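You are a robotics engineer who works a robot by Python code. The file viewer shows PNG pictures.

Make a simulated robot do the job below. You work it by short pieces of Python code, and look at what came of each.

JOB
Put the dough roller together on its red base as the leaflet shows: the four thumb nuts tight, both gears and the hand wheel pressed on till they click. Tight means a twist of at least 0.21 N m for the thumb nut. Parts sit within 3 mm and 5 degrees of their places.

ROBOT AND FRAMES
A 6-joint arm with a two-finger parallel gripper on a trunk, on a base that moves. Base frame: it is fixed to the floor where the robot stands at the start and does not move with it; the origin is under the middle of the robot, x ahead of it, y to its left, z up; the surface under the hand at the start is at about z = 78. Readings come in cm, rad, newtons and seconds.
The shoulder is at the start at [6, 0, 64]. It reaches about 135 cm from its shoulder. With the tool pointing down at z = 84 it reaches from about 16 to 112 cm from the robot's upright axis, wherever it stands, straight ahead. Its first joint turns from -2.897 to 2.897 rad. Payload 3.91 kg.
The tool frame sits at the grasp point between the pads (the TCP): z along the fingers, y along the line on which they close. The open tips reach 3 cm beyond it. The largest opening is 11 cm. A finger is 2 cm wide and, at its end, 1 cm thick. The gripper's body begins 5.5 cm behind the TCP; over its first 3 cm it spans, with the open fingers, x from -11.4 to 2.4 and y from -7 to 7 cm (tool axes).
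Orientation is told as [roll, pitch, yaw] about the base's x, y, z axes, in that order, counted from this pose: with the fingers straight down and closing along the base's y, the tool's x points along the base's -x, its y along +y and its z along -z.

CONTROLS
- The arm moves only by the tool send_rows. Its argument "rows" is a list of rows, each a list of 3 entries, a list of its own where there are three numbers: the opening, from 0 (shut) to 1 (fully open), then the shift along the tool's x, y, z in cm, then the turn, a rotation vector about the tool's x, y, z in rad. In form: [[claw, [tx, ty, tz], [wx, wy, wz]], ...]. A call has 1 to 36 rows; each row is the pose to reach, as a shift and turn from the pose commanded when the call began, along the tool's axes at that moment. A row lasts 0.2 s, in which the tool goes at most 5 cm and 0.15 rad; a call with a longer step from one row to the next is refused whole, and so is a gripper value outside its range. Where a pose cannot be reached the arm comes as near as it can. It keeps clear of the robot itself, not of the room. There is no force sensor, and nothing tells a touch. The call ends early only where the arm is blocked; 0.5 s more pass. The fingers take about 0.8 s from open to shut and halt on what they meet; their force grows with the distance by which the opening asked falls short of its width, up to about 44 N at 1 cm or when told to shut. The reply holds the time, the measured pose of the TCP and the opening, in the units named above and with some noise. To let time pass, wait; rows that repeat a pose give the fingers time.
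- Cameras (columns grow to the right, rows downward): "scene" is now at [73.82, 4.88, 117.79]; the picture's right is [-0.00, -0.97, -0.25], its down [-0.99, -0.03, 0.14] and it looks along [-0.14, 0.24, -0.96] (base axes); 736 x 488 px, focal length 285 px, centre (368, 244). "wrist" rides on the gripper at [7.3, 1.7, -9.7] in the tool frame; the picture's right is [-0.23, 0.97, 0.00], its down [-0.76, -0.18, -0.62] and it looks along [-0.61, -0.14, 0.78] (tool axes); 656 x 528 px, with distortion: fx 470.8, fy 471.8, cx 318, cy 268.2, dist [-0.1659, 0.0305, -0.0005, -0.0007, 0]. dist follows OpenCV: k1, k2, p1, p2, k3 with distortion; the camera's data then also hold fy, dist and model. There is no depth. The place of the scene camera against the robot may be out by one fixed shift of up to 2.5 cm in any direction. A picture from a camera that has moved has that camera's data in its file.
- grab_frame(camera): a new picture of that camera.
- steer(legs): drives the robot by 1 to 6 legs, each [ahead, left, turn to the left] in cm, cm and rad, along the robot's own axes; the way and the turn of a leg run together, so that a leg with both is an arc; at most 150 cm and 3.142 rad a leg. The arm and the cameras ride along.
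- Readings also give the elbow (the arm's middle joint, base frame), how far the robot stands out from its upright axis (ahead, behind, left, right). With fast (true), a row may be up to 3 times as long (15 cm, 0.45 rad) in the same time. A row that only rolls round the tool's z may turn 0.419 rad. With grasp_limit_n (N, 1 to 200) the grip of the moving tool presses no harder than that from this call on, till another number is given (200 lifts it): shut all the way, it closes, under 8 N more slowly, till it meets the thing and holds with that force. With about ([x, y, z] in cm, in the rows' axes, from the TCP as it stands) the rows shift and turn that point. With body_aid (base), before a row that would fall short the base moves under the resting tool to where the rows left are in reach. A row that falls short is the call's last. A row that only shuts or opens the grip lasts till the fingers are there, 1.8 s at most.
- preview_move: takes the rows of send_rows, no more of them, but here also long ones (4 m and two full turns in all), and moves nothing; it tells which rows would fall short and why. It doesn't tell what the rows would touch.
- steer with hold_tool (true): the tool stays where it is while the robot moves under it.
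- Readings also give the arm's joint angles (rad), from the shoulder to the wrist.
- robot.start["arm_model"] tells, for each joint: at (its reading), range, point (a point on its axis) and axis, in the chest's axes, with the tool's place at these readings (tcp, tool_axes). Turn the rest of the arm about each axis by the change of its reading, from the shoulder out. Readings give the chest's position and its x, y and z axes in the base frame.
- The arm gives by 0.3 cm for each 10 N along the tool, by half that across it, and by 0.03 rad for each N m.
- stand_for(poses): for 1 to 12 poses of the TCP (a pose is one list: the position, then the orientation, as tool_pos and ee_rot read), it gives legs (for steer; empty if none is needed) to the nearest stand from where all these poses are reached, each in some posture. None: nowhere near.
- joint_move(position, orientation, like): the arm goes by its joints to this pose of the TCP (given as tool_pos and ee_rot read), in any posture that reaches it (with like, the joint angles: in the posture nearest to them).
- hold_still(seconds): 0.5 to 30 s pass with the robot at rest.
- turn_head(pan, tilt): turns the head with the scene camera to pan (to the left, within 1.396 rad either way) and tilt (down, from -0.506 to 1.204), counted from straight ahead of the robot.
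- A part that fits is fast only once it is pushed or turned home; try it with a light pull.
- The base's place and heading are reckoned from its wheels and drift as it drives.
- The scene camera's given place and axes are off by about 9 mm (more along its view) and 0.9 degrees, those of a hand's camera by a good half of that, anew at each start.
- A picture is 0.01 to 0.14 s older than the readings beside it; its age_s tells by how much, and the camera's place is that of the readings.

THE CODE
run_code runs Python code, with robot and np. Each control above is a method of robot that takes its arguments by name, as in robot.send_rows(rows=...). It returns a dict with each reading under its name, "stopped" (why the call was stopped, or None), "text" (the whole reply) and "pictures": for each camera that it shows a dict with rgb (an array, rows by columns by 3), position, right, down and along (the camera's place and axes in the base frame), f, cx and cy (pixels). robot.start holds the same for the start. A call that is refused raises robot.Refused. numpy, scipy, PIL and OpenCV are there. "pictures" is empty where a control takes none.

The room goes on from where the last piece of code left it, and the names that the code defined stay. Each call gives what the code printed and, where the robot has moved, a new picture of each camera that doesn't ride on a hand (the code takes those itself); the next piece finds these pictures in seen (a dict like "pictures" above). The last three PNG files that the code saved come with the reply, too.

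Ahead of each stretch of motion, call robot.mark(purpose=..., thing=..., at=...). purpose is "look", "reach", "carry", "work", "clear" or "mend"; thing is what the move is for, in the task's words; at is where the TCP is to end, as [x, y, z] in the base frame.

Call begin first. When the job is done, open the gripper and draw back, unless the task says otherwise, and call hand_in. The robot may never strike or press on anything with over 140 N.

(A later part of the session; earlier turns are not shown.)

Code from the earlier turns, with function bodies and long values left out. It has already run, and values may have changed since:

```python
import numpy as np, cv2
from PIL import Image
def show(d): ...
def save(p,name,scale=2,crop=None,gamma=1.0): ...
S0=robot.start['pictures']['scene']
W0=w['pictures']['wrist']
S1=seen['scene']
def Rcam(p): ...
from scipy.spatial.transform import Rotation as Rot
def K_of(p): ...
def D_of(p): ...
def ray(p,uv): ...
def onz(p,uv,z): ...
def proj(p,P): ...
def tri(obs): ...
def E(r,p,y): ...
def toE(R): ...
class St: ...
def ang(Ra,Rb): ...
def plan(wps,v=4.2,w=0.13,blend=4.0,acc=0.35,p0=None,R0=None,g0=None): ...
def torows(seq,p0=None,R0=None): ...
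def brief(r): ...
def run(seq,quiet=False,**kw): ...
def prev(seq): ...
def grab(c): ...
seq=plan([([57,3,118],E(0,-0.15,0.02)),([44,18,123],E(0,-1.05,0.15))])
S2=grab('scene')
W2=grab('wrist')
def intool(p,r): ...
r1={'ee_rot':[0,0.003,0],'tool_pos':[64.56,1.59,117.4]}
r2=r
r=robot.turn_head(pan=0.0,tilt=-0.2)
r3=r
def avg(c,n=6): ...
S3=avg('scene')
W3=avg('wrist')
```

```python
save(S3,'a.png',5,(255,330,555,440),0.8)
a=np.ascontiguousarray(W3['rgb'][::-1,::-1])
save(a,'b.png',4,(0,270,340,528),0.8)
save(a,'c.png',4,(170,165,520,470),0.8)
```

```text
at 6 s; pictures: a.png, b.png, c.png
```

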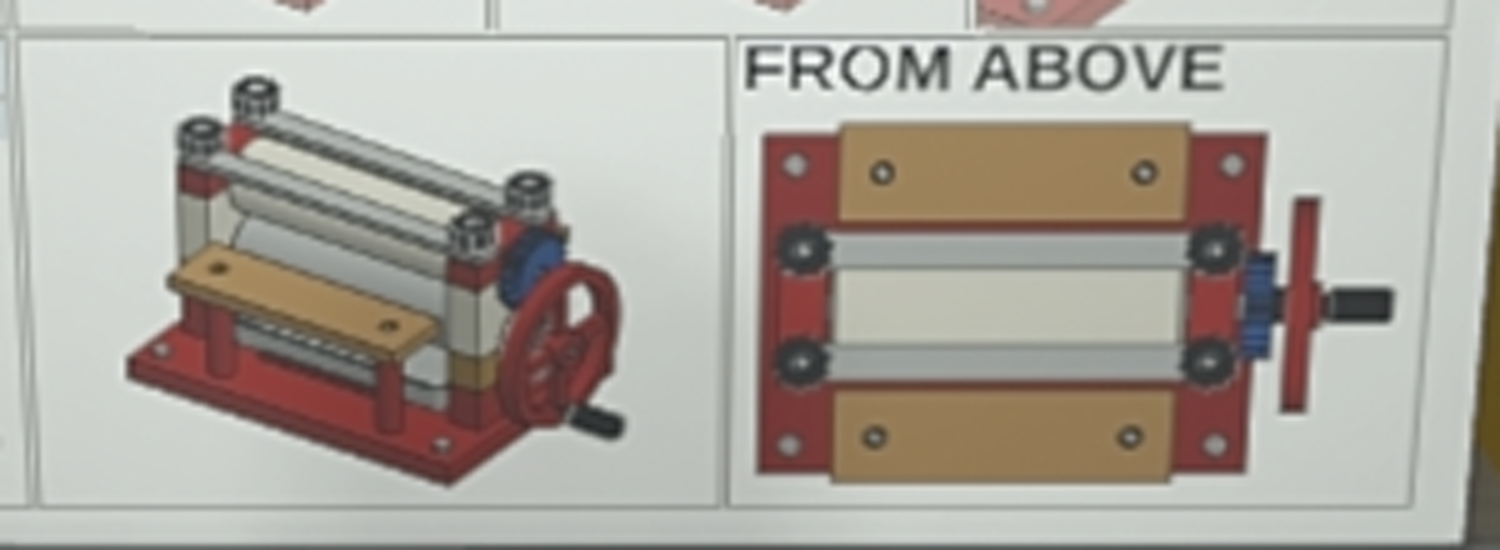

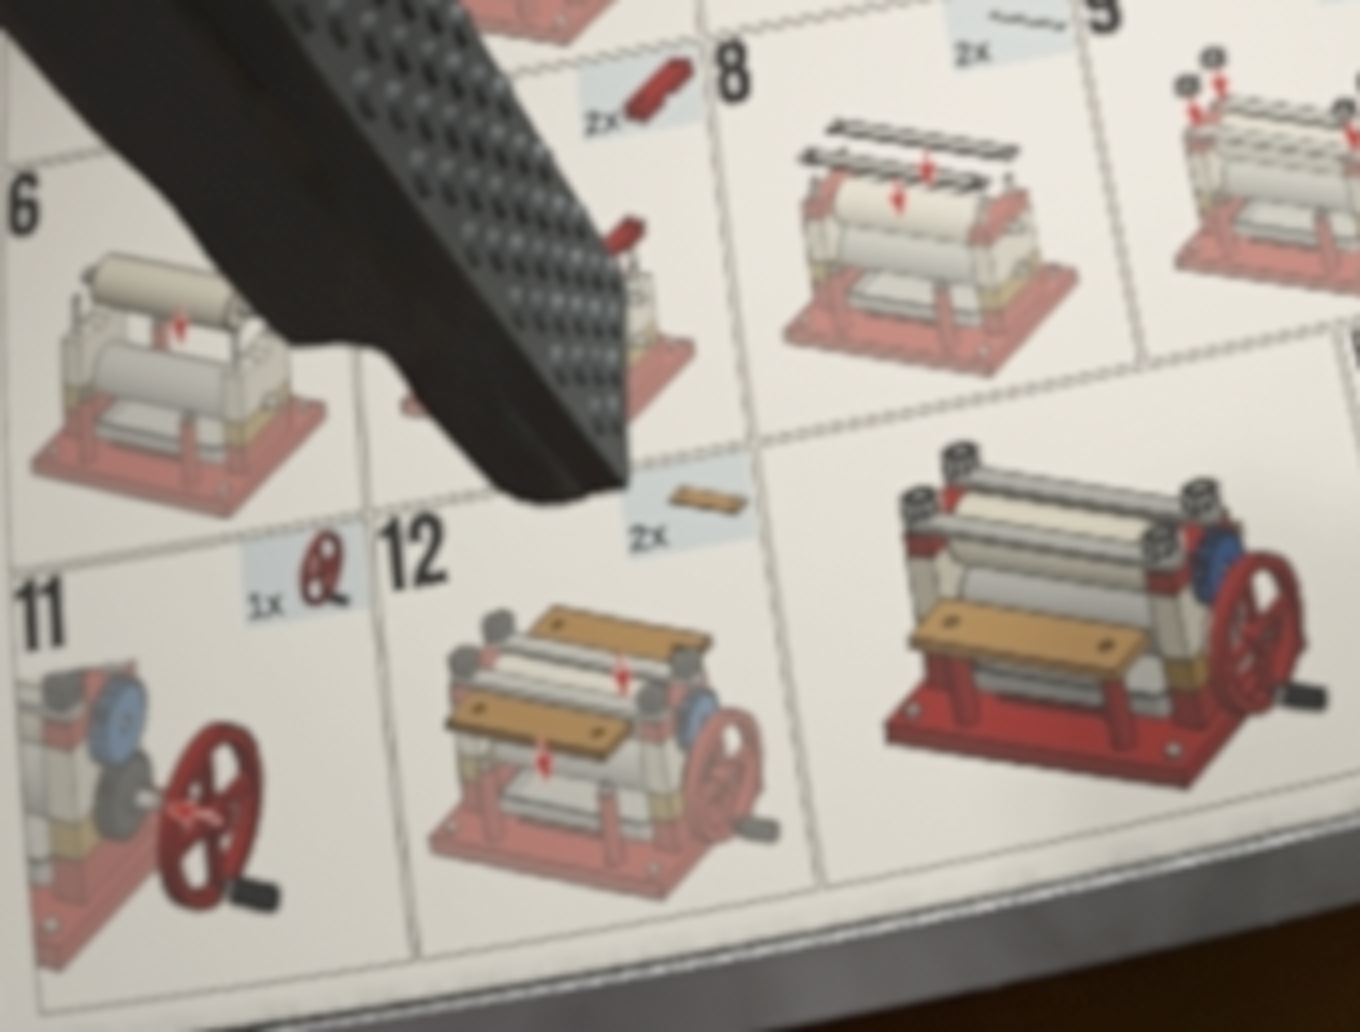

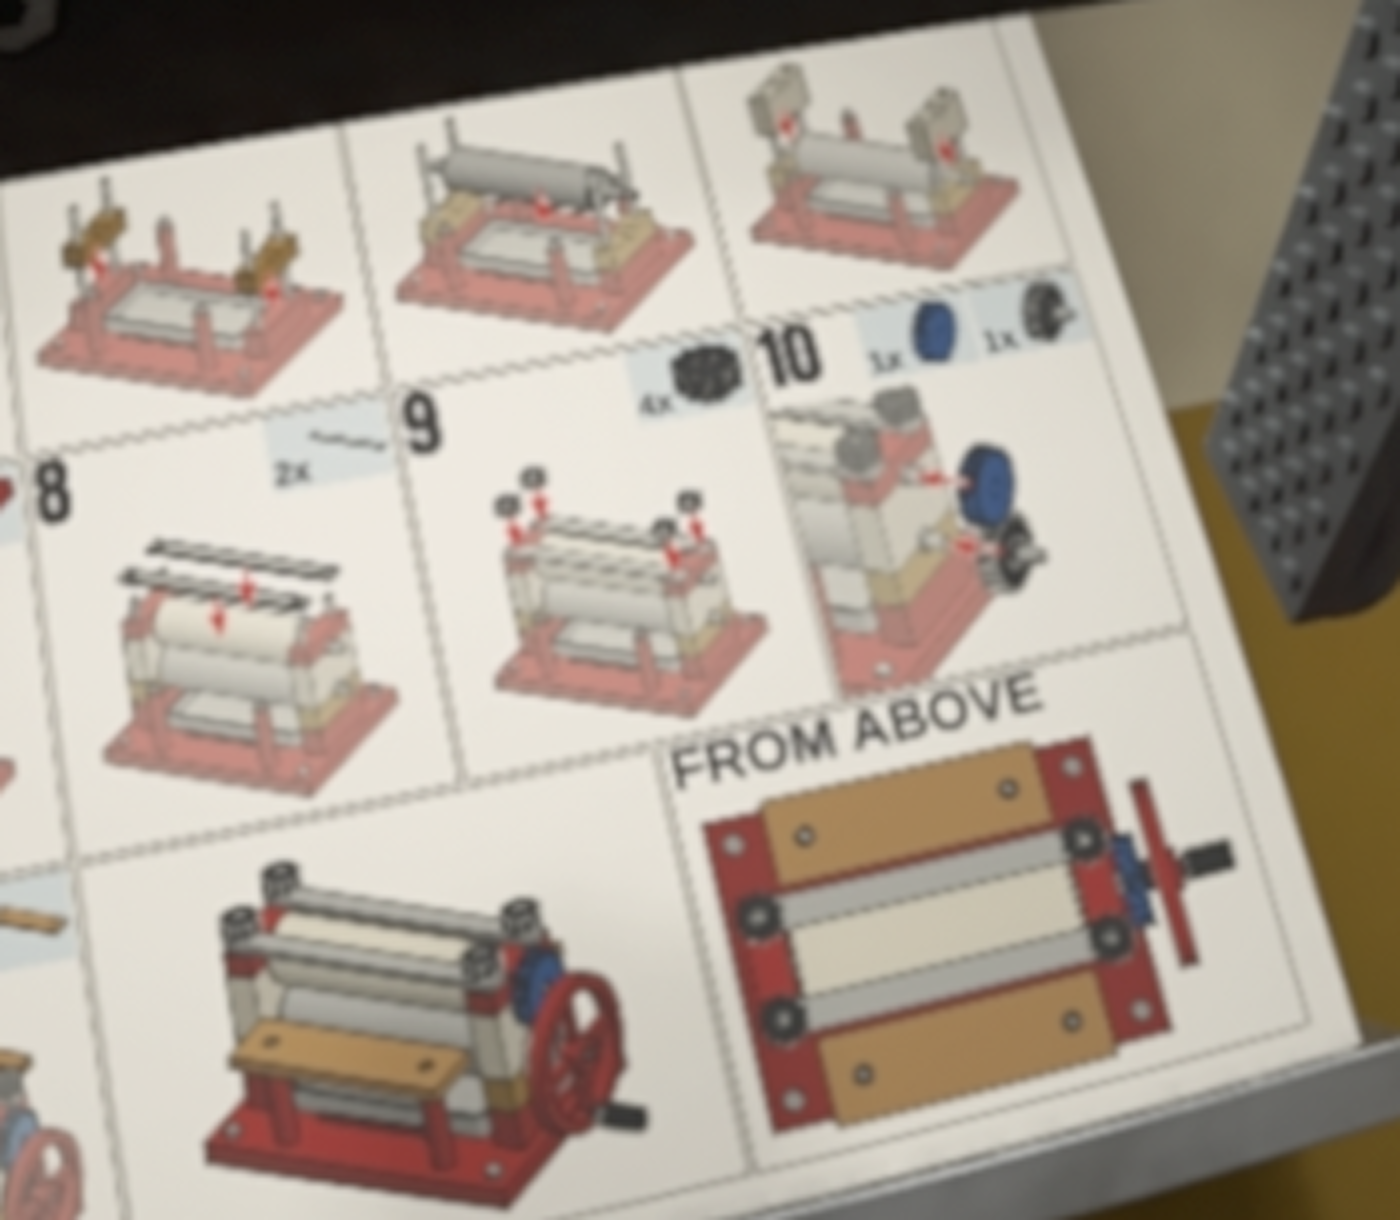

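```python
from PIL import ImageDraw
def zoom(p,name,crop,scale=6,gamma=0.8,pts=None,grid=10,lines=None):
    a=p['rgb'][crop[1]:crop[3],crop[0]:crop[2]]
    a=(255*(a/255.)**gamma).astype(np.uint8)
    a=cv2.resize(a,None,fx=scale,fy=scale,interpolation=cv2.INTER_CUBIC)
    im=Image.fromarray(a);d=ImageDraw.Draw(im)
    f=lambda u,v:((u-crop[0]+0.5)*scale,(v-crop[1]+0.5)*scale)
    if grid:
        for u in range(-(-crop[0]//grid)*grid,crop[2],grid):
            x=f(u,0)[0];d.line([(x,0),(x,8)],fill=(255,255,0));d.text((x+2,8),str(u),fill=(255,255,0))
        for v in range(-(-crop[1]//grid)*grid,crop[3],grid):
            y=f(0,v)[1];d.line([(0,y),(8,y)],fill=(255,255,0));d.text((10,y-5),str(v),fill=(255,255,0))
    if pts is not None:
        for u,v in pts:
            x,y=f(u,v);d.line([(x-5,y),(x+5,y)],fill=(0,255,0));d.line([(x,y-5),(x,y+5)],fill=(0,255,0))
    if lines is not None:
        for k,L in enumerate(lines):
            col=(0,255,0)
            if isinstance(L,tuple): L,col=L
            d.line([f(u,v) for u,v in L],fill=col)
    im.save(name)
zoom(S2,'a.png',(110,190,330,390),6)
zoom(S2,'b.png',(360,210,736,440),4,grid=20)
zoom(S1,'c.png',(0,120,230,280),6)
```

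```text
at 6 s; pictures: a.png, b.png, c.png
```

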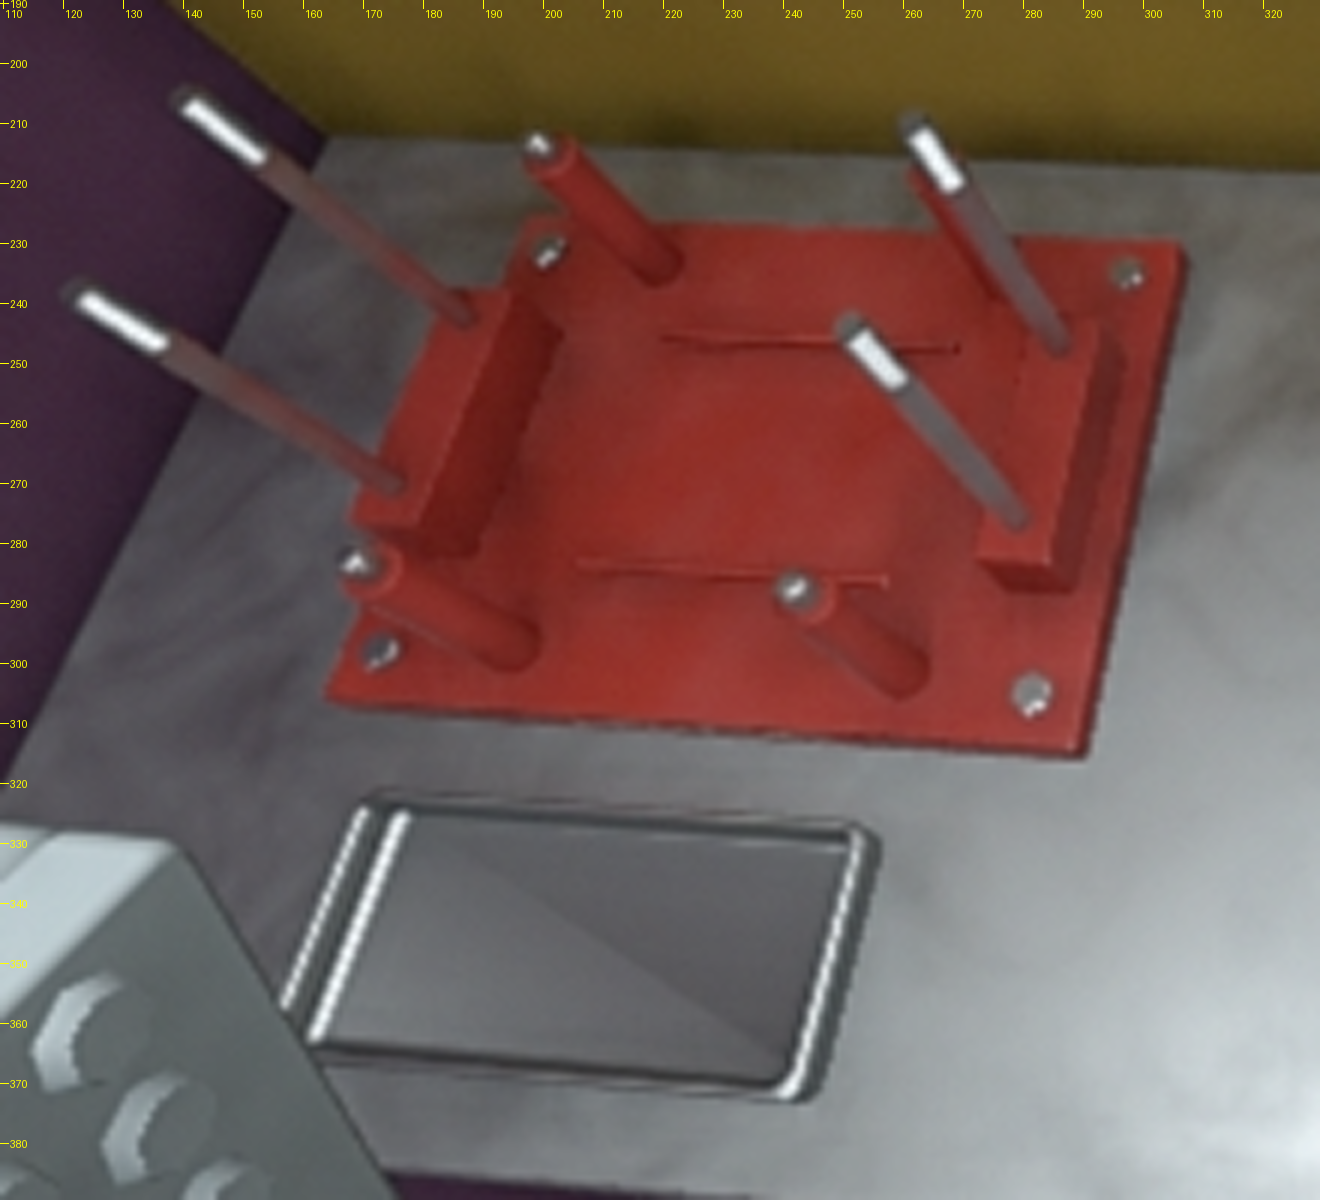

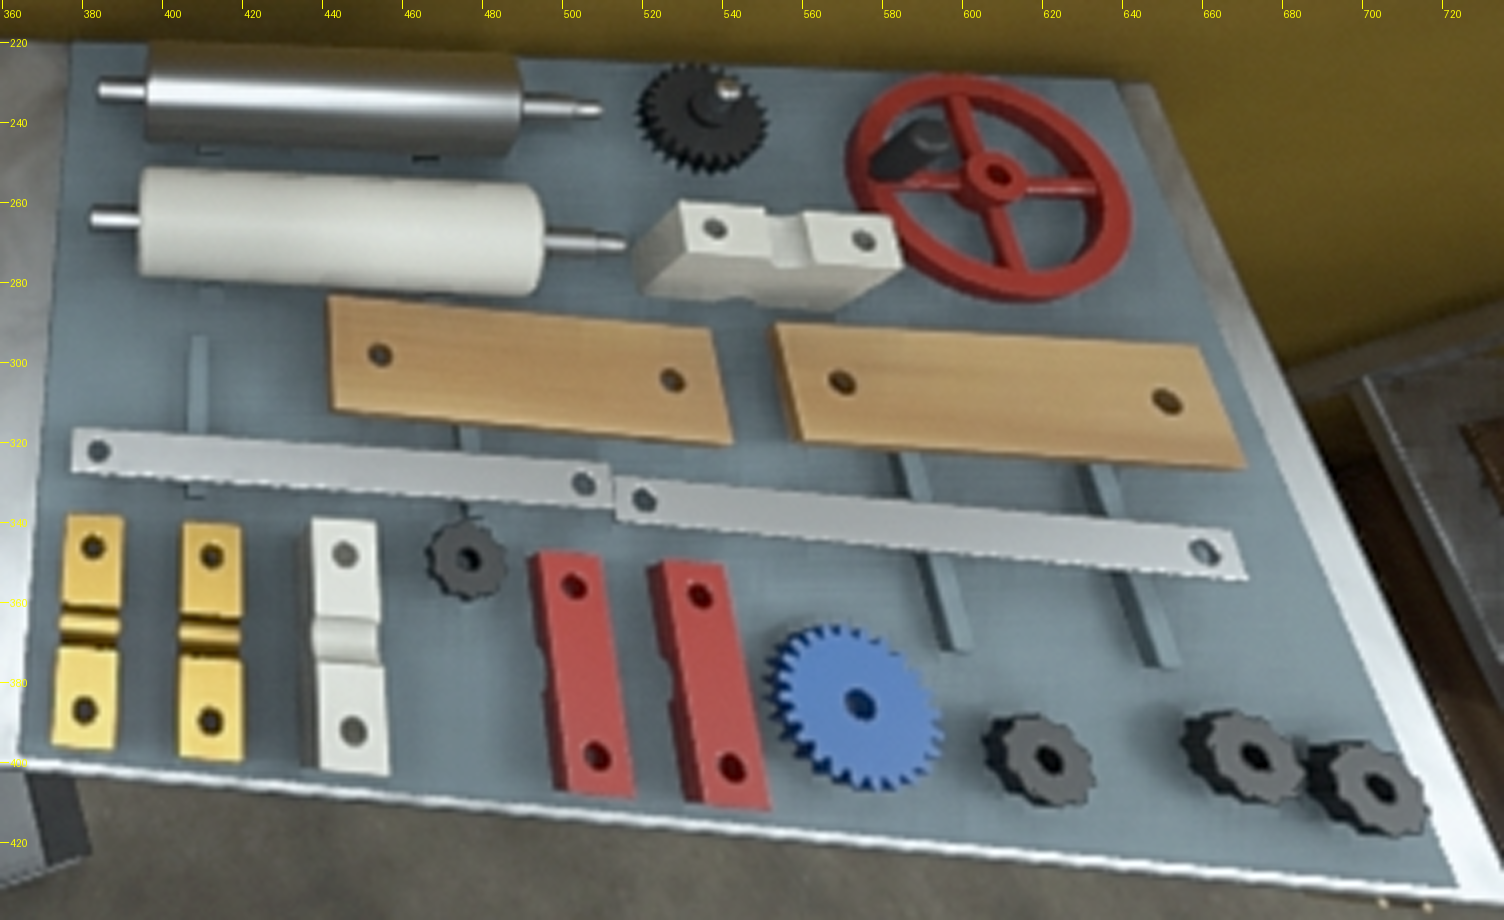

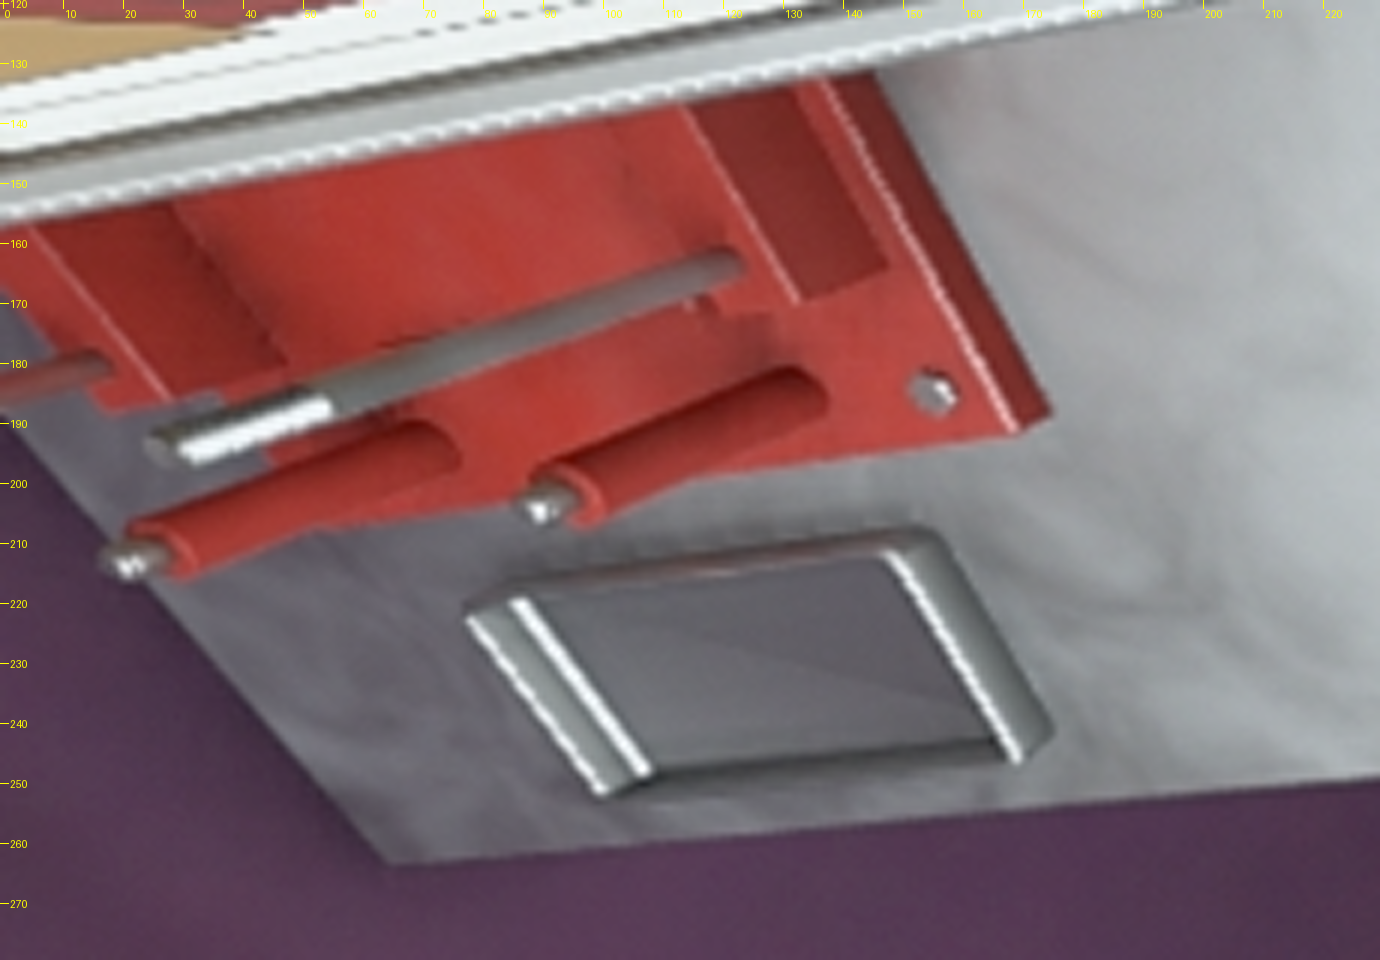

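```python
from scipy.optimize import least_squares
from scipy import ndimage as ndi
def blob(p,uv,rad=6,dark=True,ch=None):
    a=p['rgb'].astype(float);g=a.mean(2) if ch is None else a[...,ch]
    u,v=uv;k=8
    for it in range(3):
        xs=np.arange(-rad,rad+1e-6,1/k);X,Y=np.meshgrid(u+xs,v+xs)
        s=ndi.map_coordinates(g,[Y,X],order=3,mode='nearest')
        if not dark: s=-s
        rr=np.hypot(X-u,Y-v)
        bg=np.median(s[(rr>rad*0.85)&(rr<=rad)]);fg=np.percentile(s[rr<rad*0.45],70)
        m=(s<(bg+fg)/2)&(rr<=rad);lab,n=ndi.label(m)
        if n==0: return np.array(uv,float)
        l=np.bincount(lab[(rr<rad*0.5)&m]).argmax() if ((rr<rad*0.5)&m).any() else 1
        m=ndi.binary_fill_holes(lab==l);u,v=X[m].mean(),Y[m].mean()
    return np.array([u,v])
V={}   # views
def addview(name,p,cam,r):
    V[name]=dict(p=p,cam=cam,tp=np.array(r['tool_pos'],float),tR=E(*r['ee_rot']))
addview('S0',S0,'scene',robot.start);addview('W0',W0,'wrist',robot.start);addview('S1',S1,'scene',r1);addview('S2',S2,'scene',r2);addview('S3',S3,'scene',r3);addview('W3',W3,'wrist',r3)
raw={'S0':dict(w2L=(537,281),w2R=(660.5,271.5),w1R=(481,284.5),wh2L=(489,249),wh2R=(545,245),b2L=(470.5,319),b1R=(451,320),r2F=(482.5,348.5),r2N=(487.5,388.5),blue=(527,370),n2=(580,381),n3=(647,376.5),n4=(687.5,382),hub=(620,184.5),wh1N=(383.5,402)),
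'S1':dict(w2L=(482,116),w2R=(598,98.5),w1L=(332,141),w1R=(427.5,125),wh2L=(436.5,76),wh2R=(495,67.5),b2L=(416,164),b1L=(265,183.5),b1R=(396.5,166),r1F=(392.5,195.5),r1N=(397,230.5),r2F=(425.5,191.5),r2N=(428,228),blue=(463,208),n1=(365.5,193),n2=(506,212.5),n3=(561,203.5),n4=(590.5,205),y1F=(271.5,211.5),y1N=(283,243),y2F=(300,207.5),y2N=(310,240.5),wh1F=(325.5,211.5),wh1N=(334.5,247)),
'S2':dict(w2L=(570,305),w2R=(651,310),w1L=(454.5,298),w1R=(527.5,304.5),wh2L=(538,266.5),wh2R=(575.5,269.5),b2L=(520.5,334.5),b1L=(384,322),b1R=(505.5,330.5),r1F=(503,356),r1N=(509,398.5),r2F=(534.5,358),r2N=(543,401),blue=(574.5,385.5),n1=(476.5,349.5),n2=(622,399.5),n3=(673.5,398.5),n4=(705,406.5),y1F=(382.5,346),y1N=(380.5,387),y2F=(412.5,348.5),y2N=(412,389.5),wh1F=(445.5,348),wh1N=(447.5,392),hub=(609,253)),
'W0':dict(w2L=(247,52.5),w2R=(145,102),w1R=(305.5,24),wh2L=(317.5,88.5),wh2R=(262.5,108.5),hub=(217,168.5))}
OBS={}
for vn,d in raw.items():
    for k,uv in d.items():
        q=blob(V[vn]['p'],uv,7.5 if vn in('S0','W0') else 5.5,ch=0 if k[0] in 'r' or k=='hub' else None)
        if np.linalg.norm(q-uv)>1.5: print('far',vn,k,q,uv);q=np.array(uv,float)
        OBS[(vn,k)]=(q,0.4)
for vn,d in {'S1':dict(b2R=(578,153),scNR=(155,184.5),rodNR=(26.5,193.3),pinNR=(89,203.5),pinNL=(19.5,213),tabNL=(64,263)),'S2':dict(b2R=(660.5,347),scNR=(281.5,305),rodNR=(251,244),pinNR=(241.5,287),pinNL=(168,283),stub=(541.5,232)),'S0':dict(b2R=(653.5,323),stub=(506,177)),'W0':dict(b2R=(121.5,49),stub=(321,159.5))}.items():
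    for k,uv in d.items(): OBS[(vn,k)]=(np.array(uv,float),0.8)
CAL={'scene':np.zeros(9),'wrist':np.zeros(9)}
def corr(p,cam,tR,cal=None,dv=None):
    c=(CAL if cal is None else cal)[cam];R=Rcam(p);u,s,vt=np.linalg.svd(R);R=u@vt
    pos=p['position']+R@c[:3]+tR@c[6:9];R=R@Rot.from_rotvec(c[3:6]).as_matrix()
    if dv is not None: pos=pos+dv[:3];R=Rot.from_rotvec(dv[3:]).as_matrix()@R
    q=dict(p);q['position']=pos;q['right'],q['down'],q['along']=R.T;return q
def cv(n): return corr(V[n]['p'],V[n]['cam'],V[n]['tR'],dv=V[n].get('dv'))
def fproj(p,P):
    c=(np.atleast_2d(P)-p['position'])@Rcam(p);x=c[:,0]/c[:,2];y=c[:,1]/c[:,2];k1,k2,p1,p2,k3=D_of(p);r2=x*x+y*y;f=1+k1*r2+k2*r2*r2+k3*r2**3
    return np.stack([p['f']*(x*f+2*p1*x*y+p2*(r2+2*x*x))+p['cx'],p.get('fy',p['f'])*(y*f+p1*(r2+2*y*y)+2*p2*x*y)+p['cy']],1)
PT={}
def BA(verbose=True,extra=None):
    from collections import Counter
    cnt=Counter(k for _,k in OBS);names=[k for k in cnt if cnt[k]>=2];ix={k:i for i,k in enumerate(names)}
    vs=sorted({v for v,k in OBS if k in ix})
    byv={v:[(ix[k],o[0],o[1]) for (vv,k),o in OBS.items() if vv==v and k in ix] for v in vs}
    X0=np.array([PT[k] if k in PT else tri([(cv(v),o[0]) for (v,kk),o in OBS.items() if kk==k])[0] for k in names])
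    x0=np.concatenate([CAL['scene'],CAL['wrist'],np.zeros(6*len(vs)),X0.ravel()])
    def res(x,det=False):
        cal={'scene':x[:9],'wrist':x[9:18]};dv=x[18:18+6*len(vs)].reshape(-1,6);X=x[18+6*len(vs):].reshape(-1,3);out=[];D={}
        for j,v in enumerate(vs):
            q=corr(V[v]['p'],V[v]['cam'],V[v]['tR'],cal,dv[j]);o=byv[v]
            e=fproj(q,X[[a[0] for a in o]])-np.array([a[1] for a in o]);D[v]=e
            out.append((e/np.array([a[2] for a in o])[:,None]).ravel())
        if det: return D
        out+=[x[:9]/[.7,.7,1,.012,.012,.012,1,1,1],x[9:18]/[.4,.4,.5,.007,.007,.007,.001,.001,.001],(dv/[.04,.04,.04,.001,.001,.001]).ravel()]
        if extra: out.append(extra({k:X[i] for k,i in ix.items()},cal))
        return np.concatenate(out)
    s=least_squares(res,x0,loss='soft_l1',f_scale=2,x_scale='jac');x=s.x
    CAL['scene']=x[:9];CAL['wrist']=x[9:18];X=x[18+6*len(vs):].reshape(-1,3)
    sd=np.sqrt(np.diag(np.linalg.inv(s.jac.T@s.jac)))
    for j,v in enumerate(vs): V[v]['dv']=x[18+6*j:24+6*j]
    for k,i in ix.items(): PT[k]=X[i]
    D=res(x,True)
    for v in vs:
        print(v,'rms %.2f'%np.sqrt((D[v]**2).mean()),'dv',V[v]['dv'][:3],np.round(V[v]['dv'][3:]*1000,1),[(names[a[0]],np.round(e,1).tolist()) for a,e in zip(byv[v],D[v]) if np.linalg.norm(e)>3*a[2]])
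    for c,o in(('scene',0),('wrist',9)): print(c,np.round(CAL[c],4).tolist(),'\n  sd',np.round(sd[o:o+9],4).tolist())
    if verbose:
        for k,i in ix.items(): print(k,X[i],sd[18+6*len(vs)+3*i:][:3])
BA()
```

```text
far S0 b1R [447.99 320.47] (451, 320)
S0 rms 0.09 dv [-0. -0.  0.] [0.  0.2 0.1] []
S1 rms 0.07 dv [ 0.01  0.01 -0.  ] [ 0.1 -0.1 -0. ] []
S2 rms 0.11 dv [-0.   -0.01 -0.  ] [-0.   0.  -0.1] []
W0 rms 0.11 dv [-0. -0.  0.] [-0.1  0.  -0.1] []
scene [-0.3049, -0.2296, -1.1613, -0.0109, -0.0068, -0.0037, -0.0587, 0.3603, 0.1043] 
  sd [0.5745, 0.2762, 0.1979, 0.0066, 0.002, 0.0026, 0.3071, 0.6431, 0.2726]
wrist [-0.1033, 0.0336, -2.2848, 0.0004, -0.0057, 0.0005, 0.0, -0.0, -0.0] 
  sd [0.3741, 0.266, 0.2434, 0.0056, 0.0058, 0.0038, 0.001, 0.001, 0.001]
w2L [64.83 -5.86 81.72] [0.21 0.47 0.21]
w2R [ 66.79 -17.69  81.71] [0.22 0.48 0.23]
w1R [63.72  0.25 80.99] [0.21 0.47 0.21]
wh2L [68.95  0.16 84.81] [0.2  0.46 0.22]
wh2R [69.66 -5.38 84.8 ] [0.2  0.46 0.23]
b2L [58.7   1.17 80.46] [0.21 0.47 0.2 ]
b1R [58.58  3.72 81.24] [0.2  0.47 0.19]
r2F [55.31 -0.35 81.57] [0.2  0.47 0.18]
r2N [49.79 -1.26 81.58] [0.19 0.47 0.18]
blue [52.96 -5.82 81.24] [0.2  0.47 0.18]
n2 [ 52.63 -11.64  81.51] [0.2  0.47 0.18]
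n3 [ 54.35 -18.21  81.49] [0.21 0.48 0.19]
n4 [ 54.32 -21.9   81.51] [0.21 0.48 0.19]
hub [ 76.05 -13.1   81.43] [0.23 0.49 0.28]
wh1N [47.6  12.04 84.8 ] [0.17 0.47 0.16]
w1L [61.76 12.04 82.08] [0.21 0.47 0.21]
b1L [55.49 22.48 81.26] [0.2  0.48 0.21]
r1F [54.58  4.09 81.56] [0.2  0.47 0.19]
r1N [49.06  3.17 81.57] [0.19 0.47 0.19]
n1 [54.7   7.86 81.55] [0.2  0.47 0.2 ]
y1F [51.66 21.84 82.25] [0.19 0.48 0.2 ]
y1N [46.13 20.92 82.23] [0.18 0.48 0.2 ]
y2F [52.38 17.4  82.27] [0.19 0.48 0.2 ]
y2N [46.87 16.49 82.27] [0.18 0.48 0.2 ]
wh1F [53.12 12.96 84.78] [0.18 0.47 0.18]
b2R [ 61.05 -17.57  82.14] [0.21 0.48 0.25]
scNR [54.45 40.37 80.76] [0.22 0.55 0.33]
rodNR [58.56 41.63 95.  ] [0.18 0.54 0.2 ]
pinNR [54.19 44.42 87.82] [0.19 0.56 0.26]
pinNL [52.22 56.25 87.9 ] [0.19 0.64 0.28]
stub [76.94 -1.34 83.2 ] [0.24 0.48 0.33]
at 6 s; pictures: none, as the robot has not moved
```

```python
def toolpts(v,P): return V[v]['tp']+np.array(P,float)@V[v]['tR'].T
tips=[(sx,sy*5.485,z) for sx in(-1,1) for sy in(-1,1) for z in (3,0,-3)]
print(np.c_[tips,fproj(W0,toolpts('W0',tips)),fproj(cv('W0'),toolpts('W0',tips))])
zoom(W0,'a.png',(0,170,220,420),5,0.7,pts=fproj(W0,toolpts('W0',tips)))
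zoom(W0,'b.png',(470,100,656,330),5,0.7,pts=fproj(W0,toolpts('W0',tips)))
print(np.c_[tips,fproj(S2,toolpts('S2',tips)),fproj(cv('S2'),toolpts('S2',tips))])
zoom(S2,'c.png',(0,280,300,488),4,0.9,pts=fproj(S2,toolpts('S2',tips)),grid=20)
```

```text
[[ -1.    -5.49   3.   169.23 260.98 192.76 261.29]
 [ -1.    -5.49   0.   145.26 322.82 174.88 314.59]
 [ -1.    -5.49  -3.   114.3  406.97 152.36 384.45]
 [ -1.     5.49   3.   493.45 198.47 476.1  206.76]
 [ -1.     5.49   0.   526.15 255.85 500.87 256.75]
 [ -1.     5.49  -3.   570.68 338.52 533.28 325.12]
 [  1.    -5.49   3.   144.3  213.06 172.23 219.57]
 [  1.    -5.49   0.   113.15 271.81 149.43 270.53]
 [  1.    -5.49  -3.    71.24 355.3  119.81 339.55]
 [  1.     5.49   3.   492.33 140.49 473.82 157.34]
 [  1.     5.49   0.   529.26 191.28 501.06 202.76]
 [  1.     5.49  -3.   582.77 269.19 538.36 267.69]]
[[    -1.       -5.49      3.      845.34    315.29    788.26    318.55]
 [    -1.       -5.49      0.     1534.36    690.79   1149.61    553.29]
 [    -1.       -5.49     -3.    -1648.2   -1043.66  13107.83   8321.6 ]
 [    -1.        5.49      3.      154.33    270.4     223.26    277.97]
 [    -1.        5.49      0.      -90.11    465.12     99.1     421.09]
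 [    -1.        5.49     -3.   -43019.46  34663.74   -566.22   1188.04]
 [     1.       -5.49      3.      751.62    394.68    718.31    383.41]
 [     1.       -5.49      0.     1086.55    702.04    931.32    596.63]
 [     1.       -5.49     -3.    16263.84  14630.28   2043.66   1710.06]
 [     1.        5.49      3.      189.76    345.16    243.96    339.68]
 [     1.        5.49      0.       39.8     537.53    158.18    484.32]
 [     1.        5.49     -3.     -837.17   1662.53   -124.73    961.36]]
at 6 s; pictures: a.png, b.png, c.png
```

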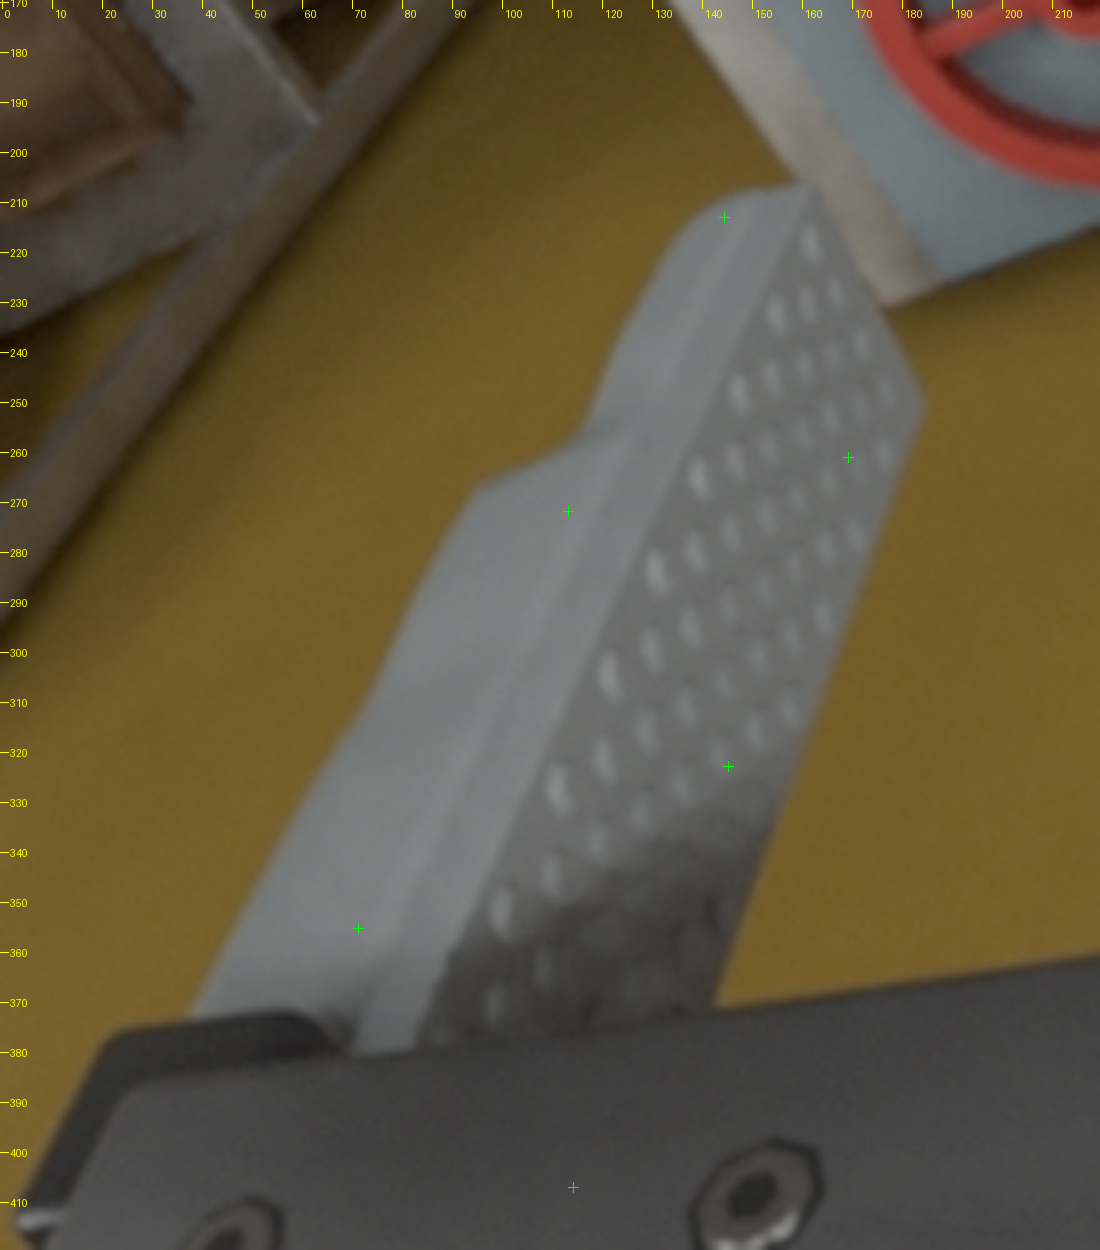

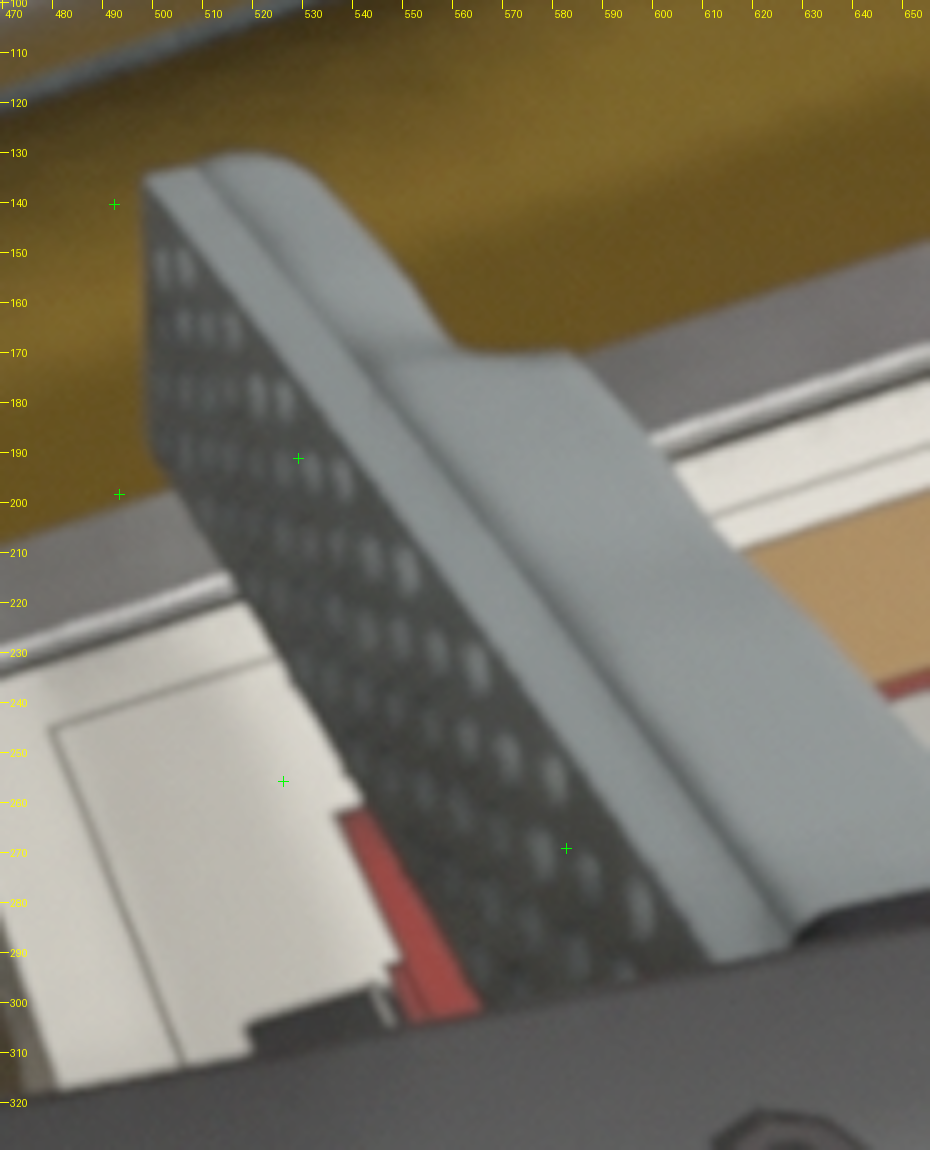

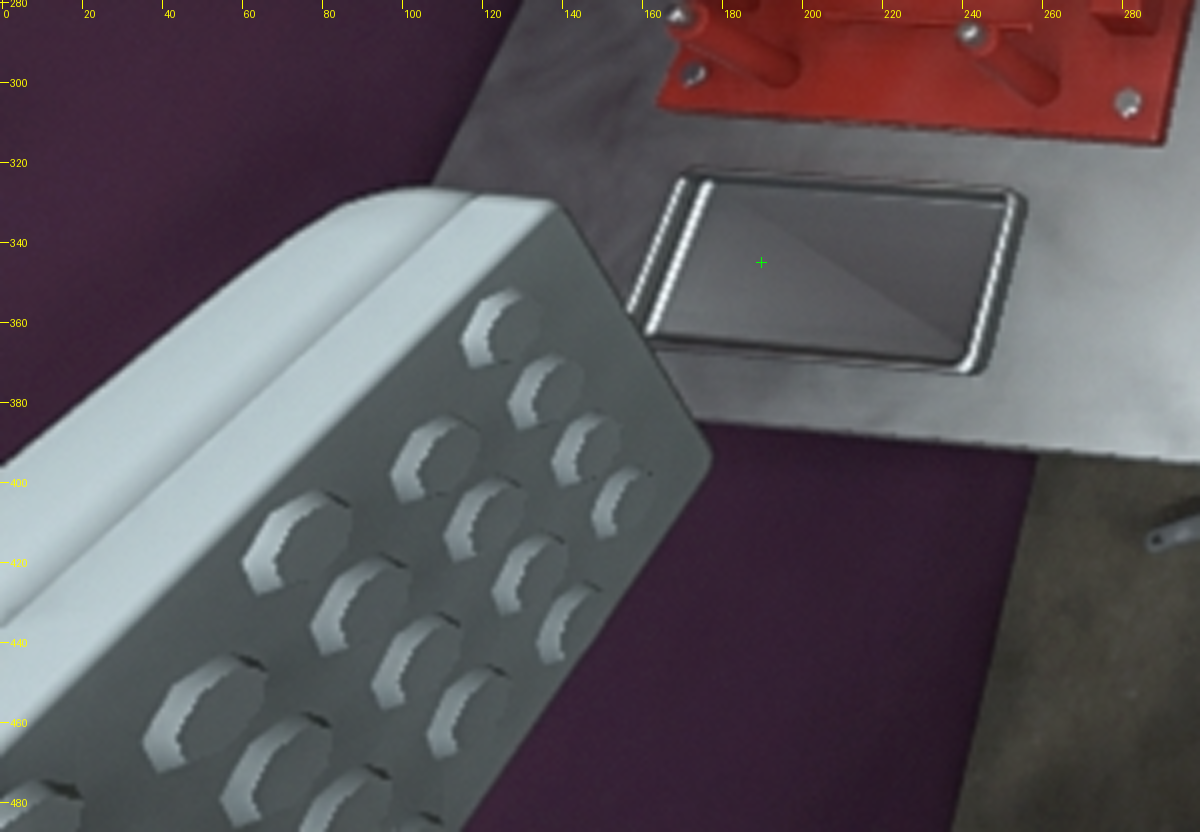

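```python
zoom(S1,'c.png',(140,340,260,440),8,0.7)
def corr(p,cam,tR,cal=None,dv=None):
    c=(CAL if cal is None else cal)[cam];R=Rcam(p);u,s,vt=np.linalg.svd(R);R=u@vt
    pos=p['position']+R@c[:3]+c[6:9];R=R@Rot.from_rotvec(c[3:6]).as_matrix()
    if dv is not None: pos=pos+dv[:3];R=Rot.from_rotvec(dv[3:]).as_matrix()@R
    q=dict(p);q['position']=pos;q['right'],q['down'],q['along']=R.T;return q
FOBS=[('W0',(1,-1,10.97),(162,206)),('W0',(-1,-1,10.97),(185,250.5)),('W0',(1,1,10.97),(498,134.5)),('W0',(-1,1,10.97),(498.5,189)),
('S2',(-1,1,10.97),(138,329.5)),('S2',(1,1,10.97),(177.5,393.5)),('S1',(-1,1,10.97),(201,360)),('S1',(1,1,10.97),(224,408))]
FG=np.array([1.0,3.0,0.0])
def BA(verbose=True,extra=None,only=None):
    global FG
    from collections import Counter
    cnt=Counter(k for _,k in OBS);names=[k for k in cnt if cnt[k]>=2];ix={k:i for i,k in enumerate(names)}
    vs=sorted({v for v,k in OBS if k in ix})
    byv={v:[(ix[k],o[0],o[1]) for (vv,k),o in OBS.items() if vv==v and k in ix] for v in vs}
    X0=np.array([PT[k] if k in PT else tri([(cv(v),o[0]) for (v,kk),o in OBS.items() if kk==k])[0] for k in names])
    x0=np.concatenate([CAL['scene'],CAL['wrist'],FG,np.zeros(6*len(vs)),X0.ravel()]);o0=21;o1=21+6*len(vs)
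    def res(x,det=False):
        cal={'scene':x[:9],'wrist':x[9:18]};fg=x[18:21];dv=x[o0:o1].reshape(-1,6);X=x[o1:].reshape(-1,3);out=[];D={}
        for j,v in enumerate(vs):
            q=corr(V[v]['p'],V[v]['cam'],V[v]['tR'],cal,dv[j]);o=byv[v]
            e=fproj(q,X[[a[0] for a in o]])-np.array([a[1] for a in o]);D[v]=e
            z=(e/np.array([a[2] for a in o])[:,None]).ravel();out.append(np.sign(z)*np.sqrt(8*(np.sqrt(1+z*z/4)-1)))
        fe=[]
        for v,(sx,sy,op),uv in FOBS:
            q=corr(V[v]['p'],V[v]['cam'],V[v]['tR'],cal);e=fproj(q,toolpts(v,[sx*fg[0],sy*(op/2+fg[2]),fg[1]]))[0]-uv;fe.append(e);out.append(e/(3.0 if V[v]['cam']=='scene' else 1.0))
        if det: return D,fe
        out+=[x[:9]/[.5,.5,.9,.012,.012,.012,1.5,1.5,1.5],x[9:18]/[.3,.3,.5,.007,.007,.007,.001,.001,.001],(fg-[1,3,0])/[.1,.1,.1],(dv/[.04,.04,.04,.001,.001,.001]).ravel()]
        if extra: out.append(np.array(extra({k:X[i] for k,i in ix.items()},cal),float))
        return np.concatenate(out)
    s=least_squares(res,x0,x_scale='jac');x=s.x
    CAL['scene']=x[:9];CAL['wrist']=x[9:18];FG=x[18:21];X=x[o1:].reshape(-1,3)
    sd=np.sqrt(np.diag(np.linalg.inv(s.jac.T@s.jac)))
    for j,v in enumerate(vs): V[v]['dv']=x[o0+6*j:o0+6+6*j]
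    for k,i in ix.items(): PT[k]=X[i]
    D,fe=res(x,True)
    for v in vs:
        print(v,'rms %.2f'%np.sqrt((D[v]**2).mean()),'dv',V[v]['dv'][:3],np.round(V[v]['dv'][3:]*1000,1),[(names[a[0]],np.round(e,1).tolist()) for a,e in zip(byv[v],D[v]) if np.linalg.norm(e)>3*a[2]])
    print('finger',FG,np.round(fe,1).tolist())
    for c,o in(('scene',0),('wrist',9)): print(c,np.round(CAL[c],4).tolist(),'\n  sd',np.round(sd[o:o+9],4).tolist())
    if verbose:
        for k,i in ix.items():
            if only is None or k.startswith(only): print(k,X[i],sd[o1+3*i:][:3])
CAL={'scene':np.zeros(9),'wrist':np.zeros(9)};PT={}
BA()
```

```text
S0 rms 0.09 dv [-0.   -0.01 -0.01] [0. 0. 0.] []
S1 rms 0.07 dv [0.01 0.   0.  ] [ 0.1  0.  -0. ] []
S2 rms 0.11 dv [-0.   -0.01 -0.01] [-0.1  0.1 -0.1] []
W0 rms 0.13 dv [-0.    0.01  0.01] [ 0.1 -0.   0. ] []
finger [0.97 2.99 0.04] [[0.3, -0.4], [-0.3, 0.2], [-0.4, 0.3], [0.1, -0.1], [-0.8, -0.9], [-0.6, 0.1], [0.2, -0.3], [0.6, 0.4]]
scene [0.0388, -0.4217, -1.2386, -0.0127, -0.0074, -0.0026, 1.2449, 0.2909, -1.0574] 
  sd [0.3551, 0.0904, 0.124, 0.004, 0.0018, 0.0019, 0.0746, 0.3626, 0.0802]
wrist [-0.3287, 0.3428, -0.6686, -0.0022, -0.0044, 0.0025, 0.0, -0.0, 0.0] 
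  sd [0.0706, 0.0912, 0.1606, 0.0047, 0.0038, 0.0023, 0.001, 0.001, 0.001]
w2L [66.13 -6.27 80.7 ] [0.15 0.12 0.17]
w2R [ 68.08 -18.1   80.7 ] [0.16 0.16 0.18]
w1R [65.02 -0.16 79.97] [0.16 0.11 0.17]
wh2L [70.26 -0.26 83.76] [0.15 0.11 0.16]
wh2R [70.97 -5.81 83.75] [0.15 0.12 0.17]
b2L [60.    0.77 79.45] [0.16 0.11 0.17]
b1R [59.88  3.32 80.22] [0.16 0.1  0.16]
r2F [56.61 -0.75 80.57] [0.16 0.11 0.16]
r2N [51.08 -1.66 80.59] [0.15 0.11 0.15]
blue [54.25 -6.22 80.24] [0.16 0.12 0.16]
n2 [ 53.91 -12.05  80.51] [0.16 0.14 0.16]
n3 [ 55.63 -18.63  80.49] [0.16 0.16 0.16]
n4 [ 55.59 -22.32  80.5 ] [0.16 0.17 0.16]
hub [ 77.36 -13.53  80.38] [0.17 0.16 0.22]
wh1N [48.9  11.66 83.81] [0.14 0.1  0.14]
w1L [63.08 11.64 81.05] [0.16 0.1  0.17]
b1L [56.8  22.1  80.23] [0.16 0.11 0.18]
r1F [55.87  3.69 80.55] [0.16 0.11 0.17]
r1N [50.34  2.78 80.57] [0.15 0.11 0.17]
n1 [55.99  7.47 80.53] [0.16 0.1  0.17]
y1F [52.96 21.47 81.23] [0.15 0.11 0.17]
y1N [47.43 20.56 81.22] [0.15 0.11 0.18]
y2F [53.69 17.02 81.25] [0.15 0.1  0.17]
y2N [48.16 16.11 81.26] [0.15 0.1  0.18]
wh1F [54.43 12.57 83.77] [0.14 0.1  0.15]
b2R [ 62.34 -17.97  81.14] [0.16 0.18 0.22]
scNR [55.77 40.04 79.71] [0.19 0.23 0.3 ]
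rodNR [59.92 41.29 93.98] [0.15 0.19 0.17]
pinNR [55.53 44.1  86.78] [0.16 0.23 0.24]
pinNL [53.56 55.98 86.85] [0.17 0.32 0.26]
stub [78.27 -1.77 82.14] [0.18 0.14 0.29]
at 6 s; pictures: c.png
```

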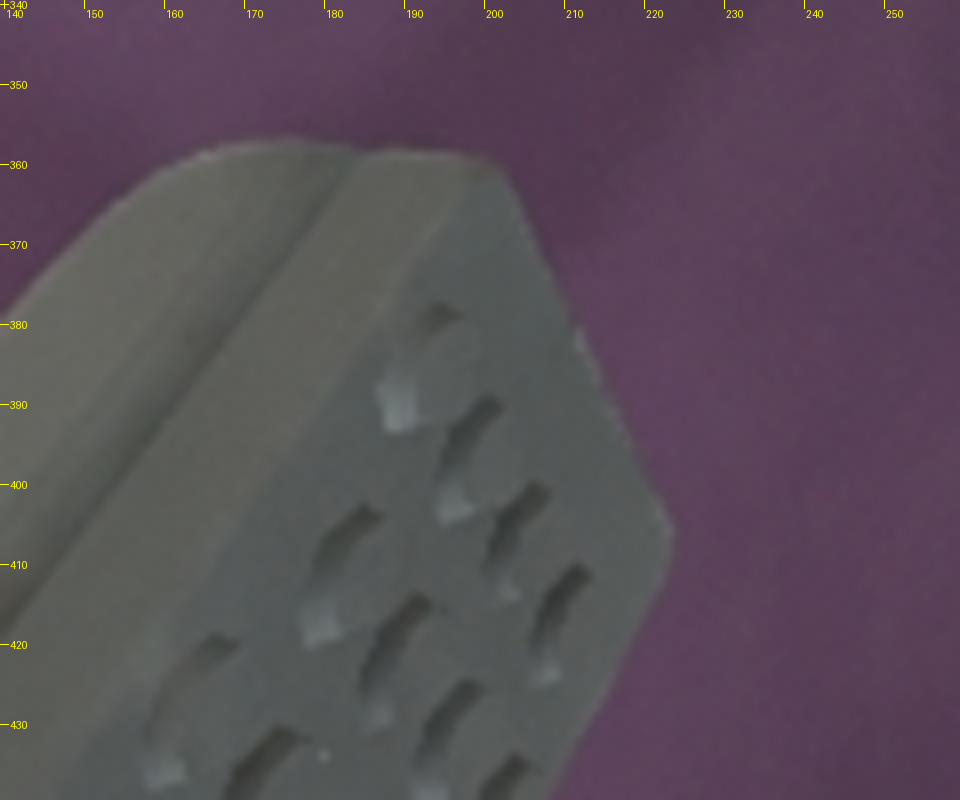

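```python
TH=np.radians(9.35)
TR=Rot.from_euler('z',TH).as_matrix()
def T2W(q): return np.array(q,float)@TR.T
def W2T(p): return np.array(p,float)@TR
def triv(d):
    X,e=tri([(cv(v),np.array(uv,float)) for v,uv in d.items()]);return W2T(X),np.round(e,1).tolist()
print('lip R bottom',triv({'S2':(625,135),'S3':(567,454),'W3':(121.5,89)}))
print('lip R top',triv({'S2':(631,120),'S3':(570,441),'W3':(125,106),'W0':(415,248)}))
print('lip L top',triv({'S2':(134,115),'S3':(65,442)}))
print('sheet BR',triv({'S2':(608,117),'S3':(547,438),'W3':(146,102),'W0':(456,240)}))
print('FROM ABOVE corner',triv({'S3':(552,337),'W3':(190,205)}))
print('sheet 10 corner',triv({'S3':(556,233),'W3':(219,297)}))
for n,uv in dict(backL=(164,212),backR=(648,230),frontL=(175,385),frontR=(730,434),matR=(638,229),matL=(377,220)).items(): print(n,W2T(onz(cv('S2'),uv,78.3)))
for n,uv in dict(FL=(64,263)).items(): print(n,W2T(onz(cv('S1'),uv,78.3)))
for k in PT: print(k,W2T(PT[k]))
```

```text
lip R bottom (array([ 70. ,  -7.1, 109.1]), [[-5.2, 0.5], [0.8, 0.6], [-2.4, 2.5]])
lip R top (array([ 70.24,  -7.07, 110.41]), [[-0.9, 0.5], [-0.8, 0.4], [-1.1, 1.0], [0.3, 0.9]])
lip L top (array([ 70.16,  36.49, 110.77]), [[-1.4, 0.0], [1.7, -0.3]])
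sheet BR (array([ 70.39,  -5.19, 110.57]), [[-1.9, 0.4], [-0.0, 0.5], [-1.1, 1.1], [0.2, 0.7]])
FROM ABOVE corner (array([ 72.22,  -4.34, 119.74]), [[-5.7, 0.8], [-3.8, 2.9]])
sheet 10 corner (array([ 73.76,  -4.04, 128.29]), [[-2.8, 0.9], [-1.6, 1.5]])
backL [80.75 61.9  78.3 ]
backR [ 80.64 -36.06  78.3 ]
frontL [47.98 45.35 78.3 ]
frontR [ 48.26 -34.84  78.3 ]
matR [ 80.78 -34.36  78.3 ]
matL [80.68 15.18 78.3 ]
FL [48.49 61.37 78.3 ]
w2L [ 64.23 -16.93  80.7 ]
w2R [ 64.23 -28.92  80.7 ]
w1R [ 64.13 -10.72  79.97]
wh2L [ 69.29 -11.67  83.76]
wh2R [ 69.08 -17.26  83.75]
b2L [59.32 -8.99 79.45]
b1R [59.62 -6.45 80.22]
r2F [55.73 -9.94 80.57]
r2N [50.13 -9.94 80.59]
blue [ 52.52 -14.95  80.24]
n2 [ 51.23 -20.64  80.51]
n3 [ 51.86 -27.42  80.49]
n4 [ 51.23 -31.05  80.5 ]
hub [ 74.13 -25.92  80.38]
wh1N [50.14  3.56 83.81]
w1L [64.13  1.24 81.05]
b1L [59.64 12.58 80.23]
r1F [55.73 -5.44 80.55]
r1N [50.13 -5.44 80.57]
n1 [56.46 -1.73 80.53]
y1F [55.75 12.58 81.23]
y1N [50.14 12.58 81.22]
y2F [55.74  8.07 81.25]
y2N [50.14  8.07 81.26]
wh1F [55.75  3.56 83.77]
b2R [ 58.59 -27.86  81.14]
scNR [61.53 30.45 79.71]
rodNR [65.83 31.01 93.98]
pinNR [61.96 34.5  86.78]
pinNL [61.94 46.54 86.85]
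stub [ 76.94 -14.46  82.14]
at 6 s; pictures: none, as the robot has not moved
```

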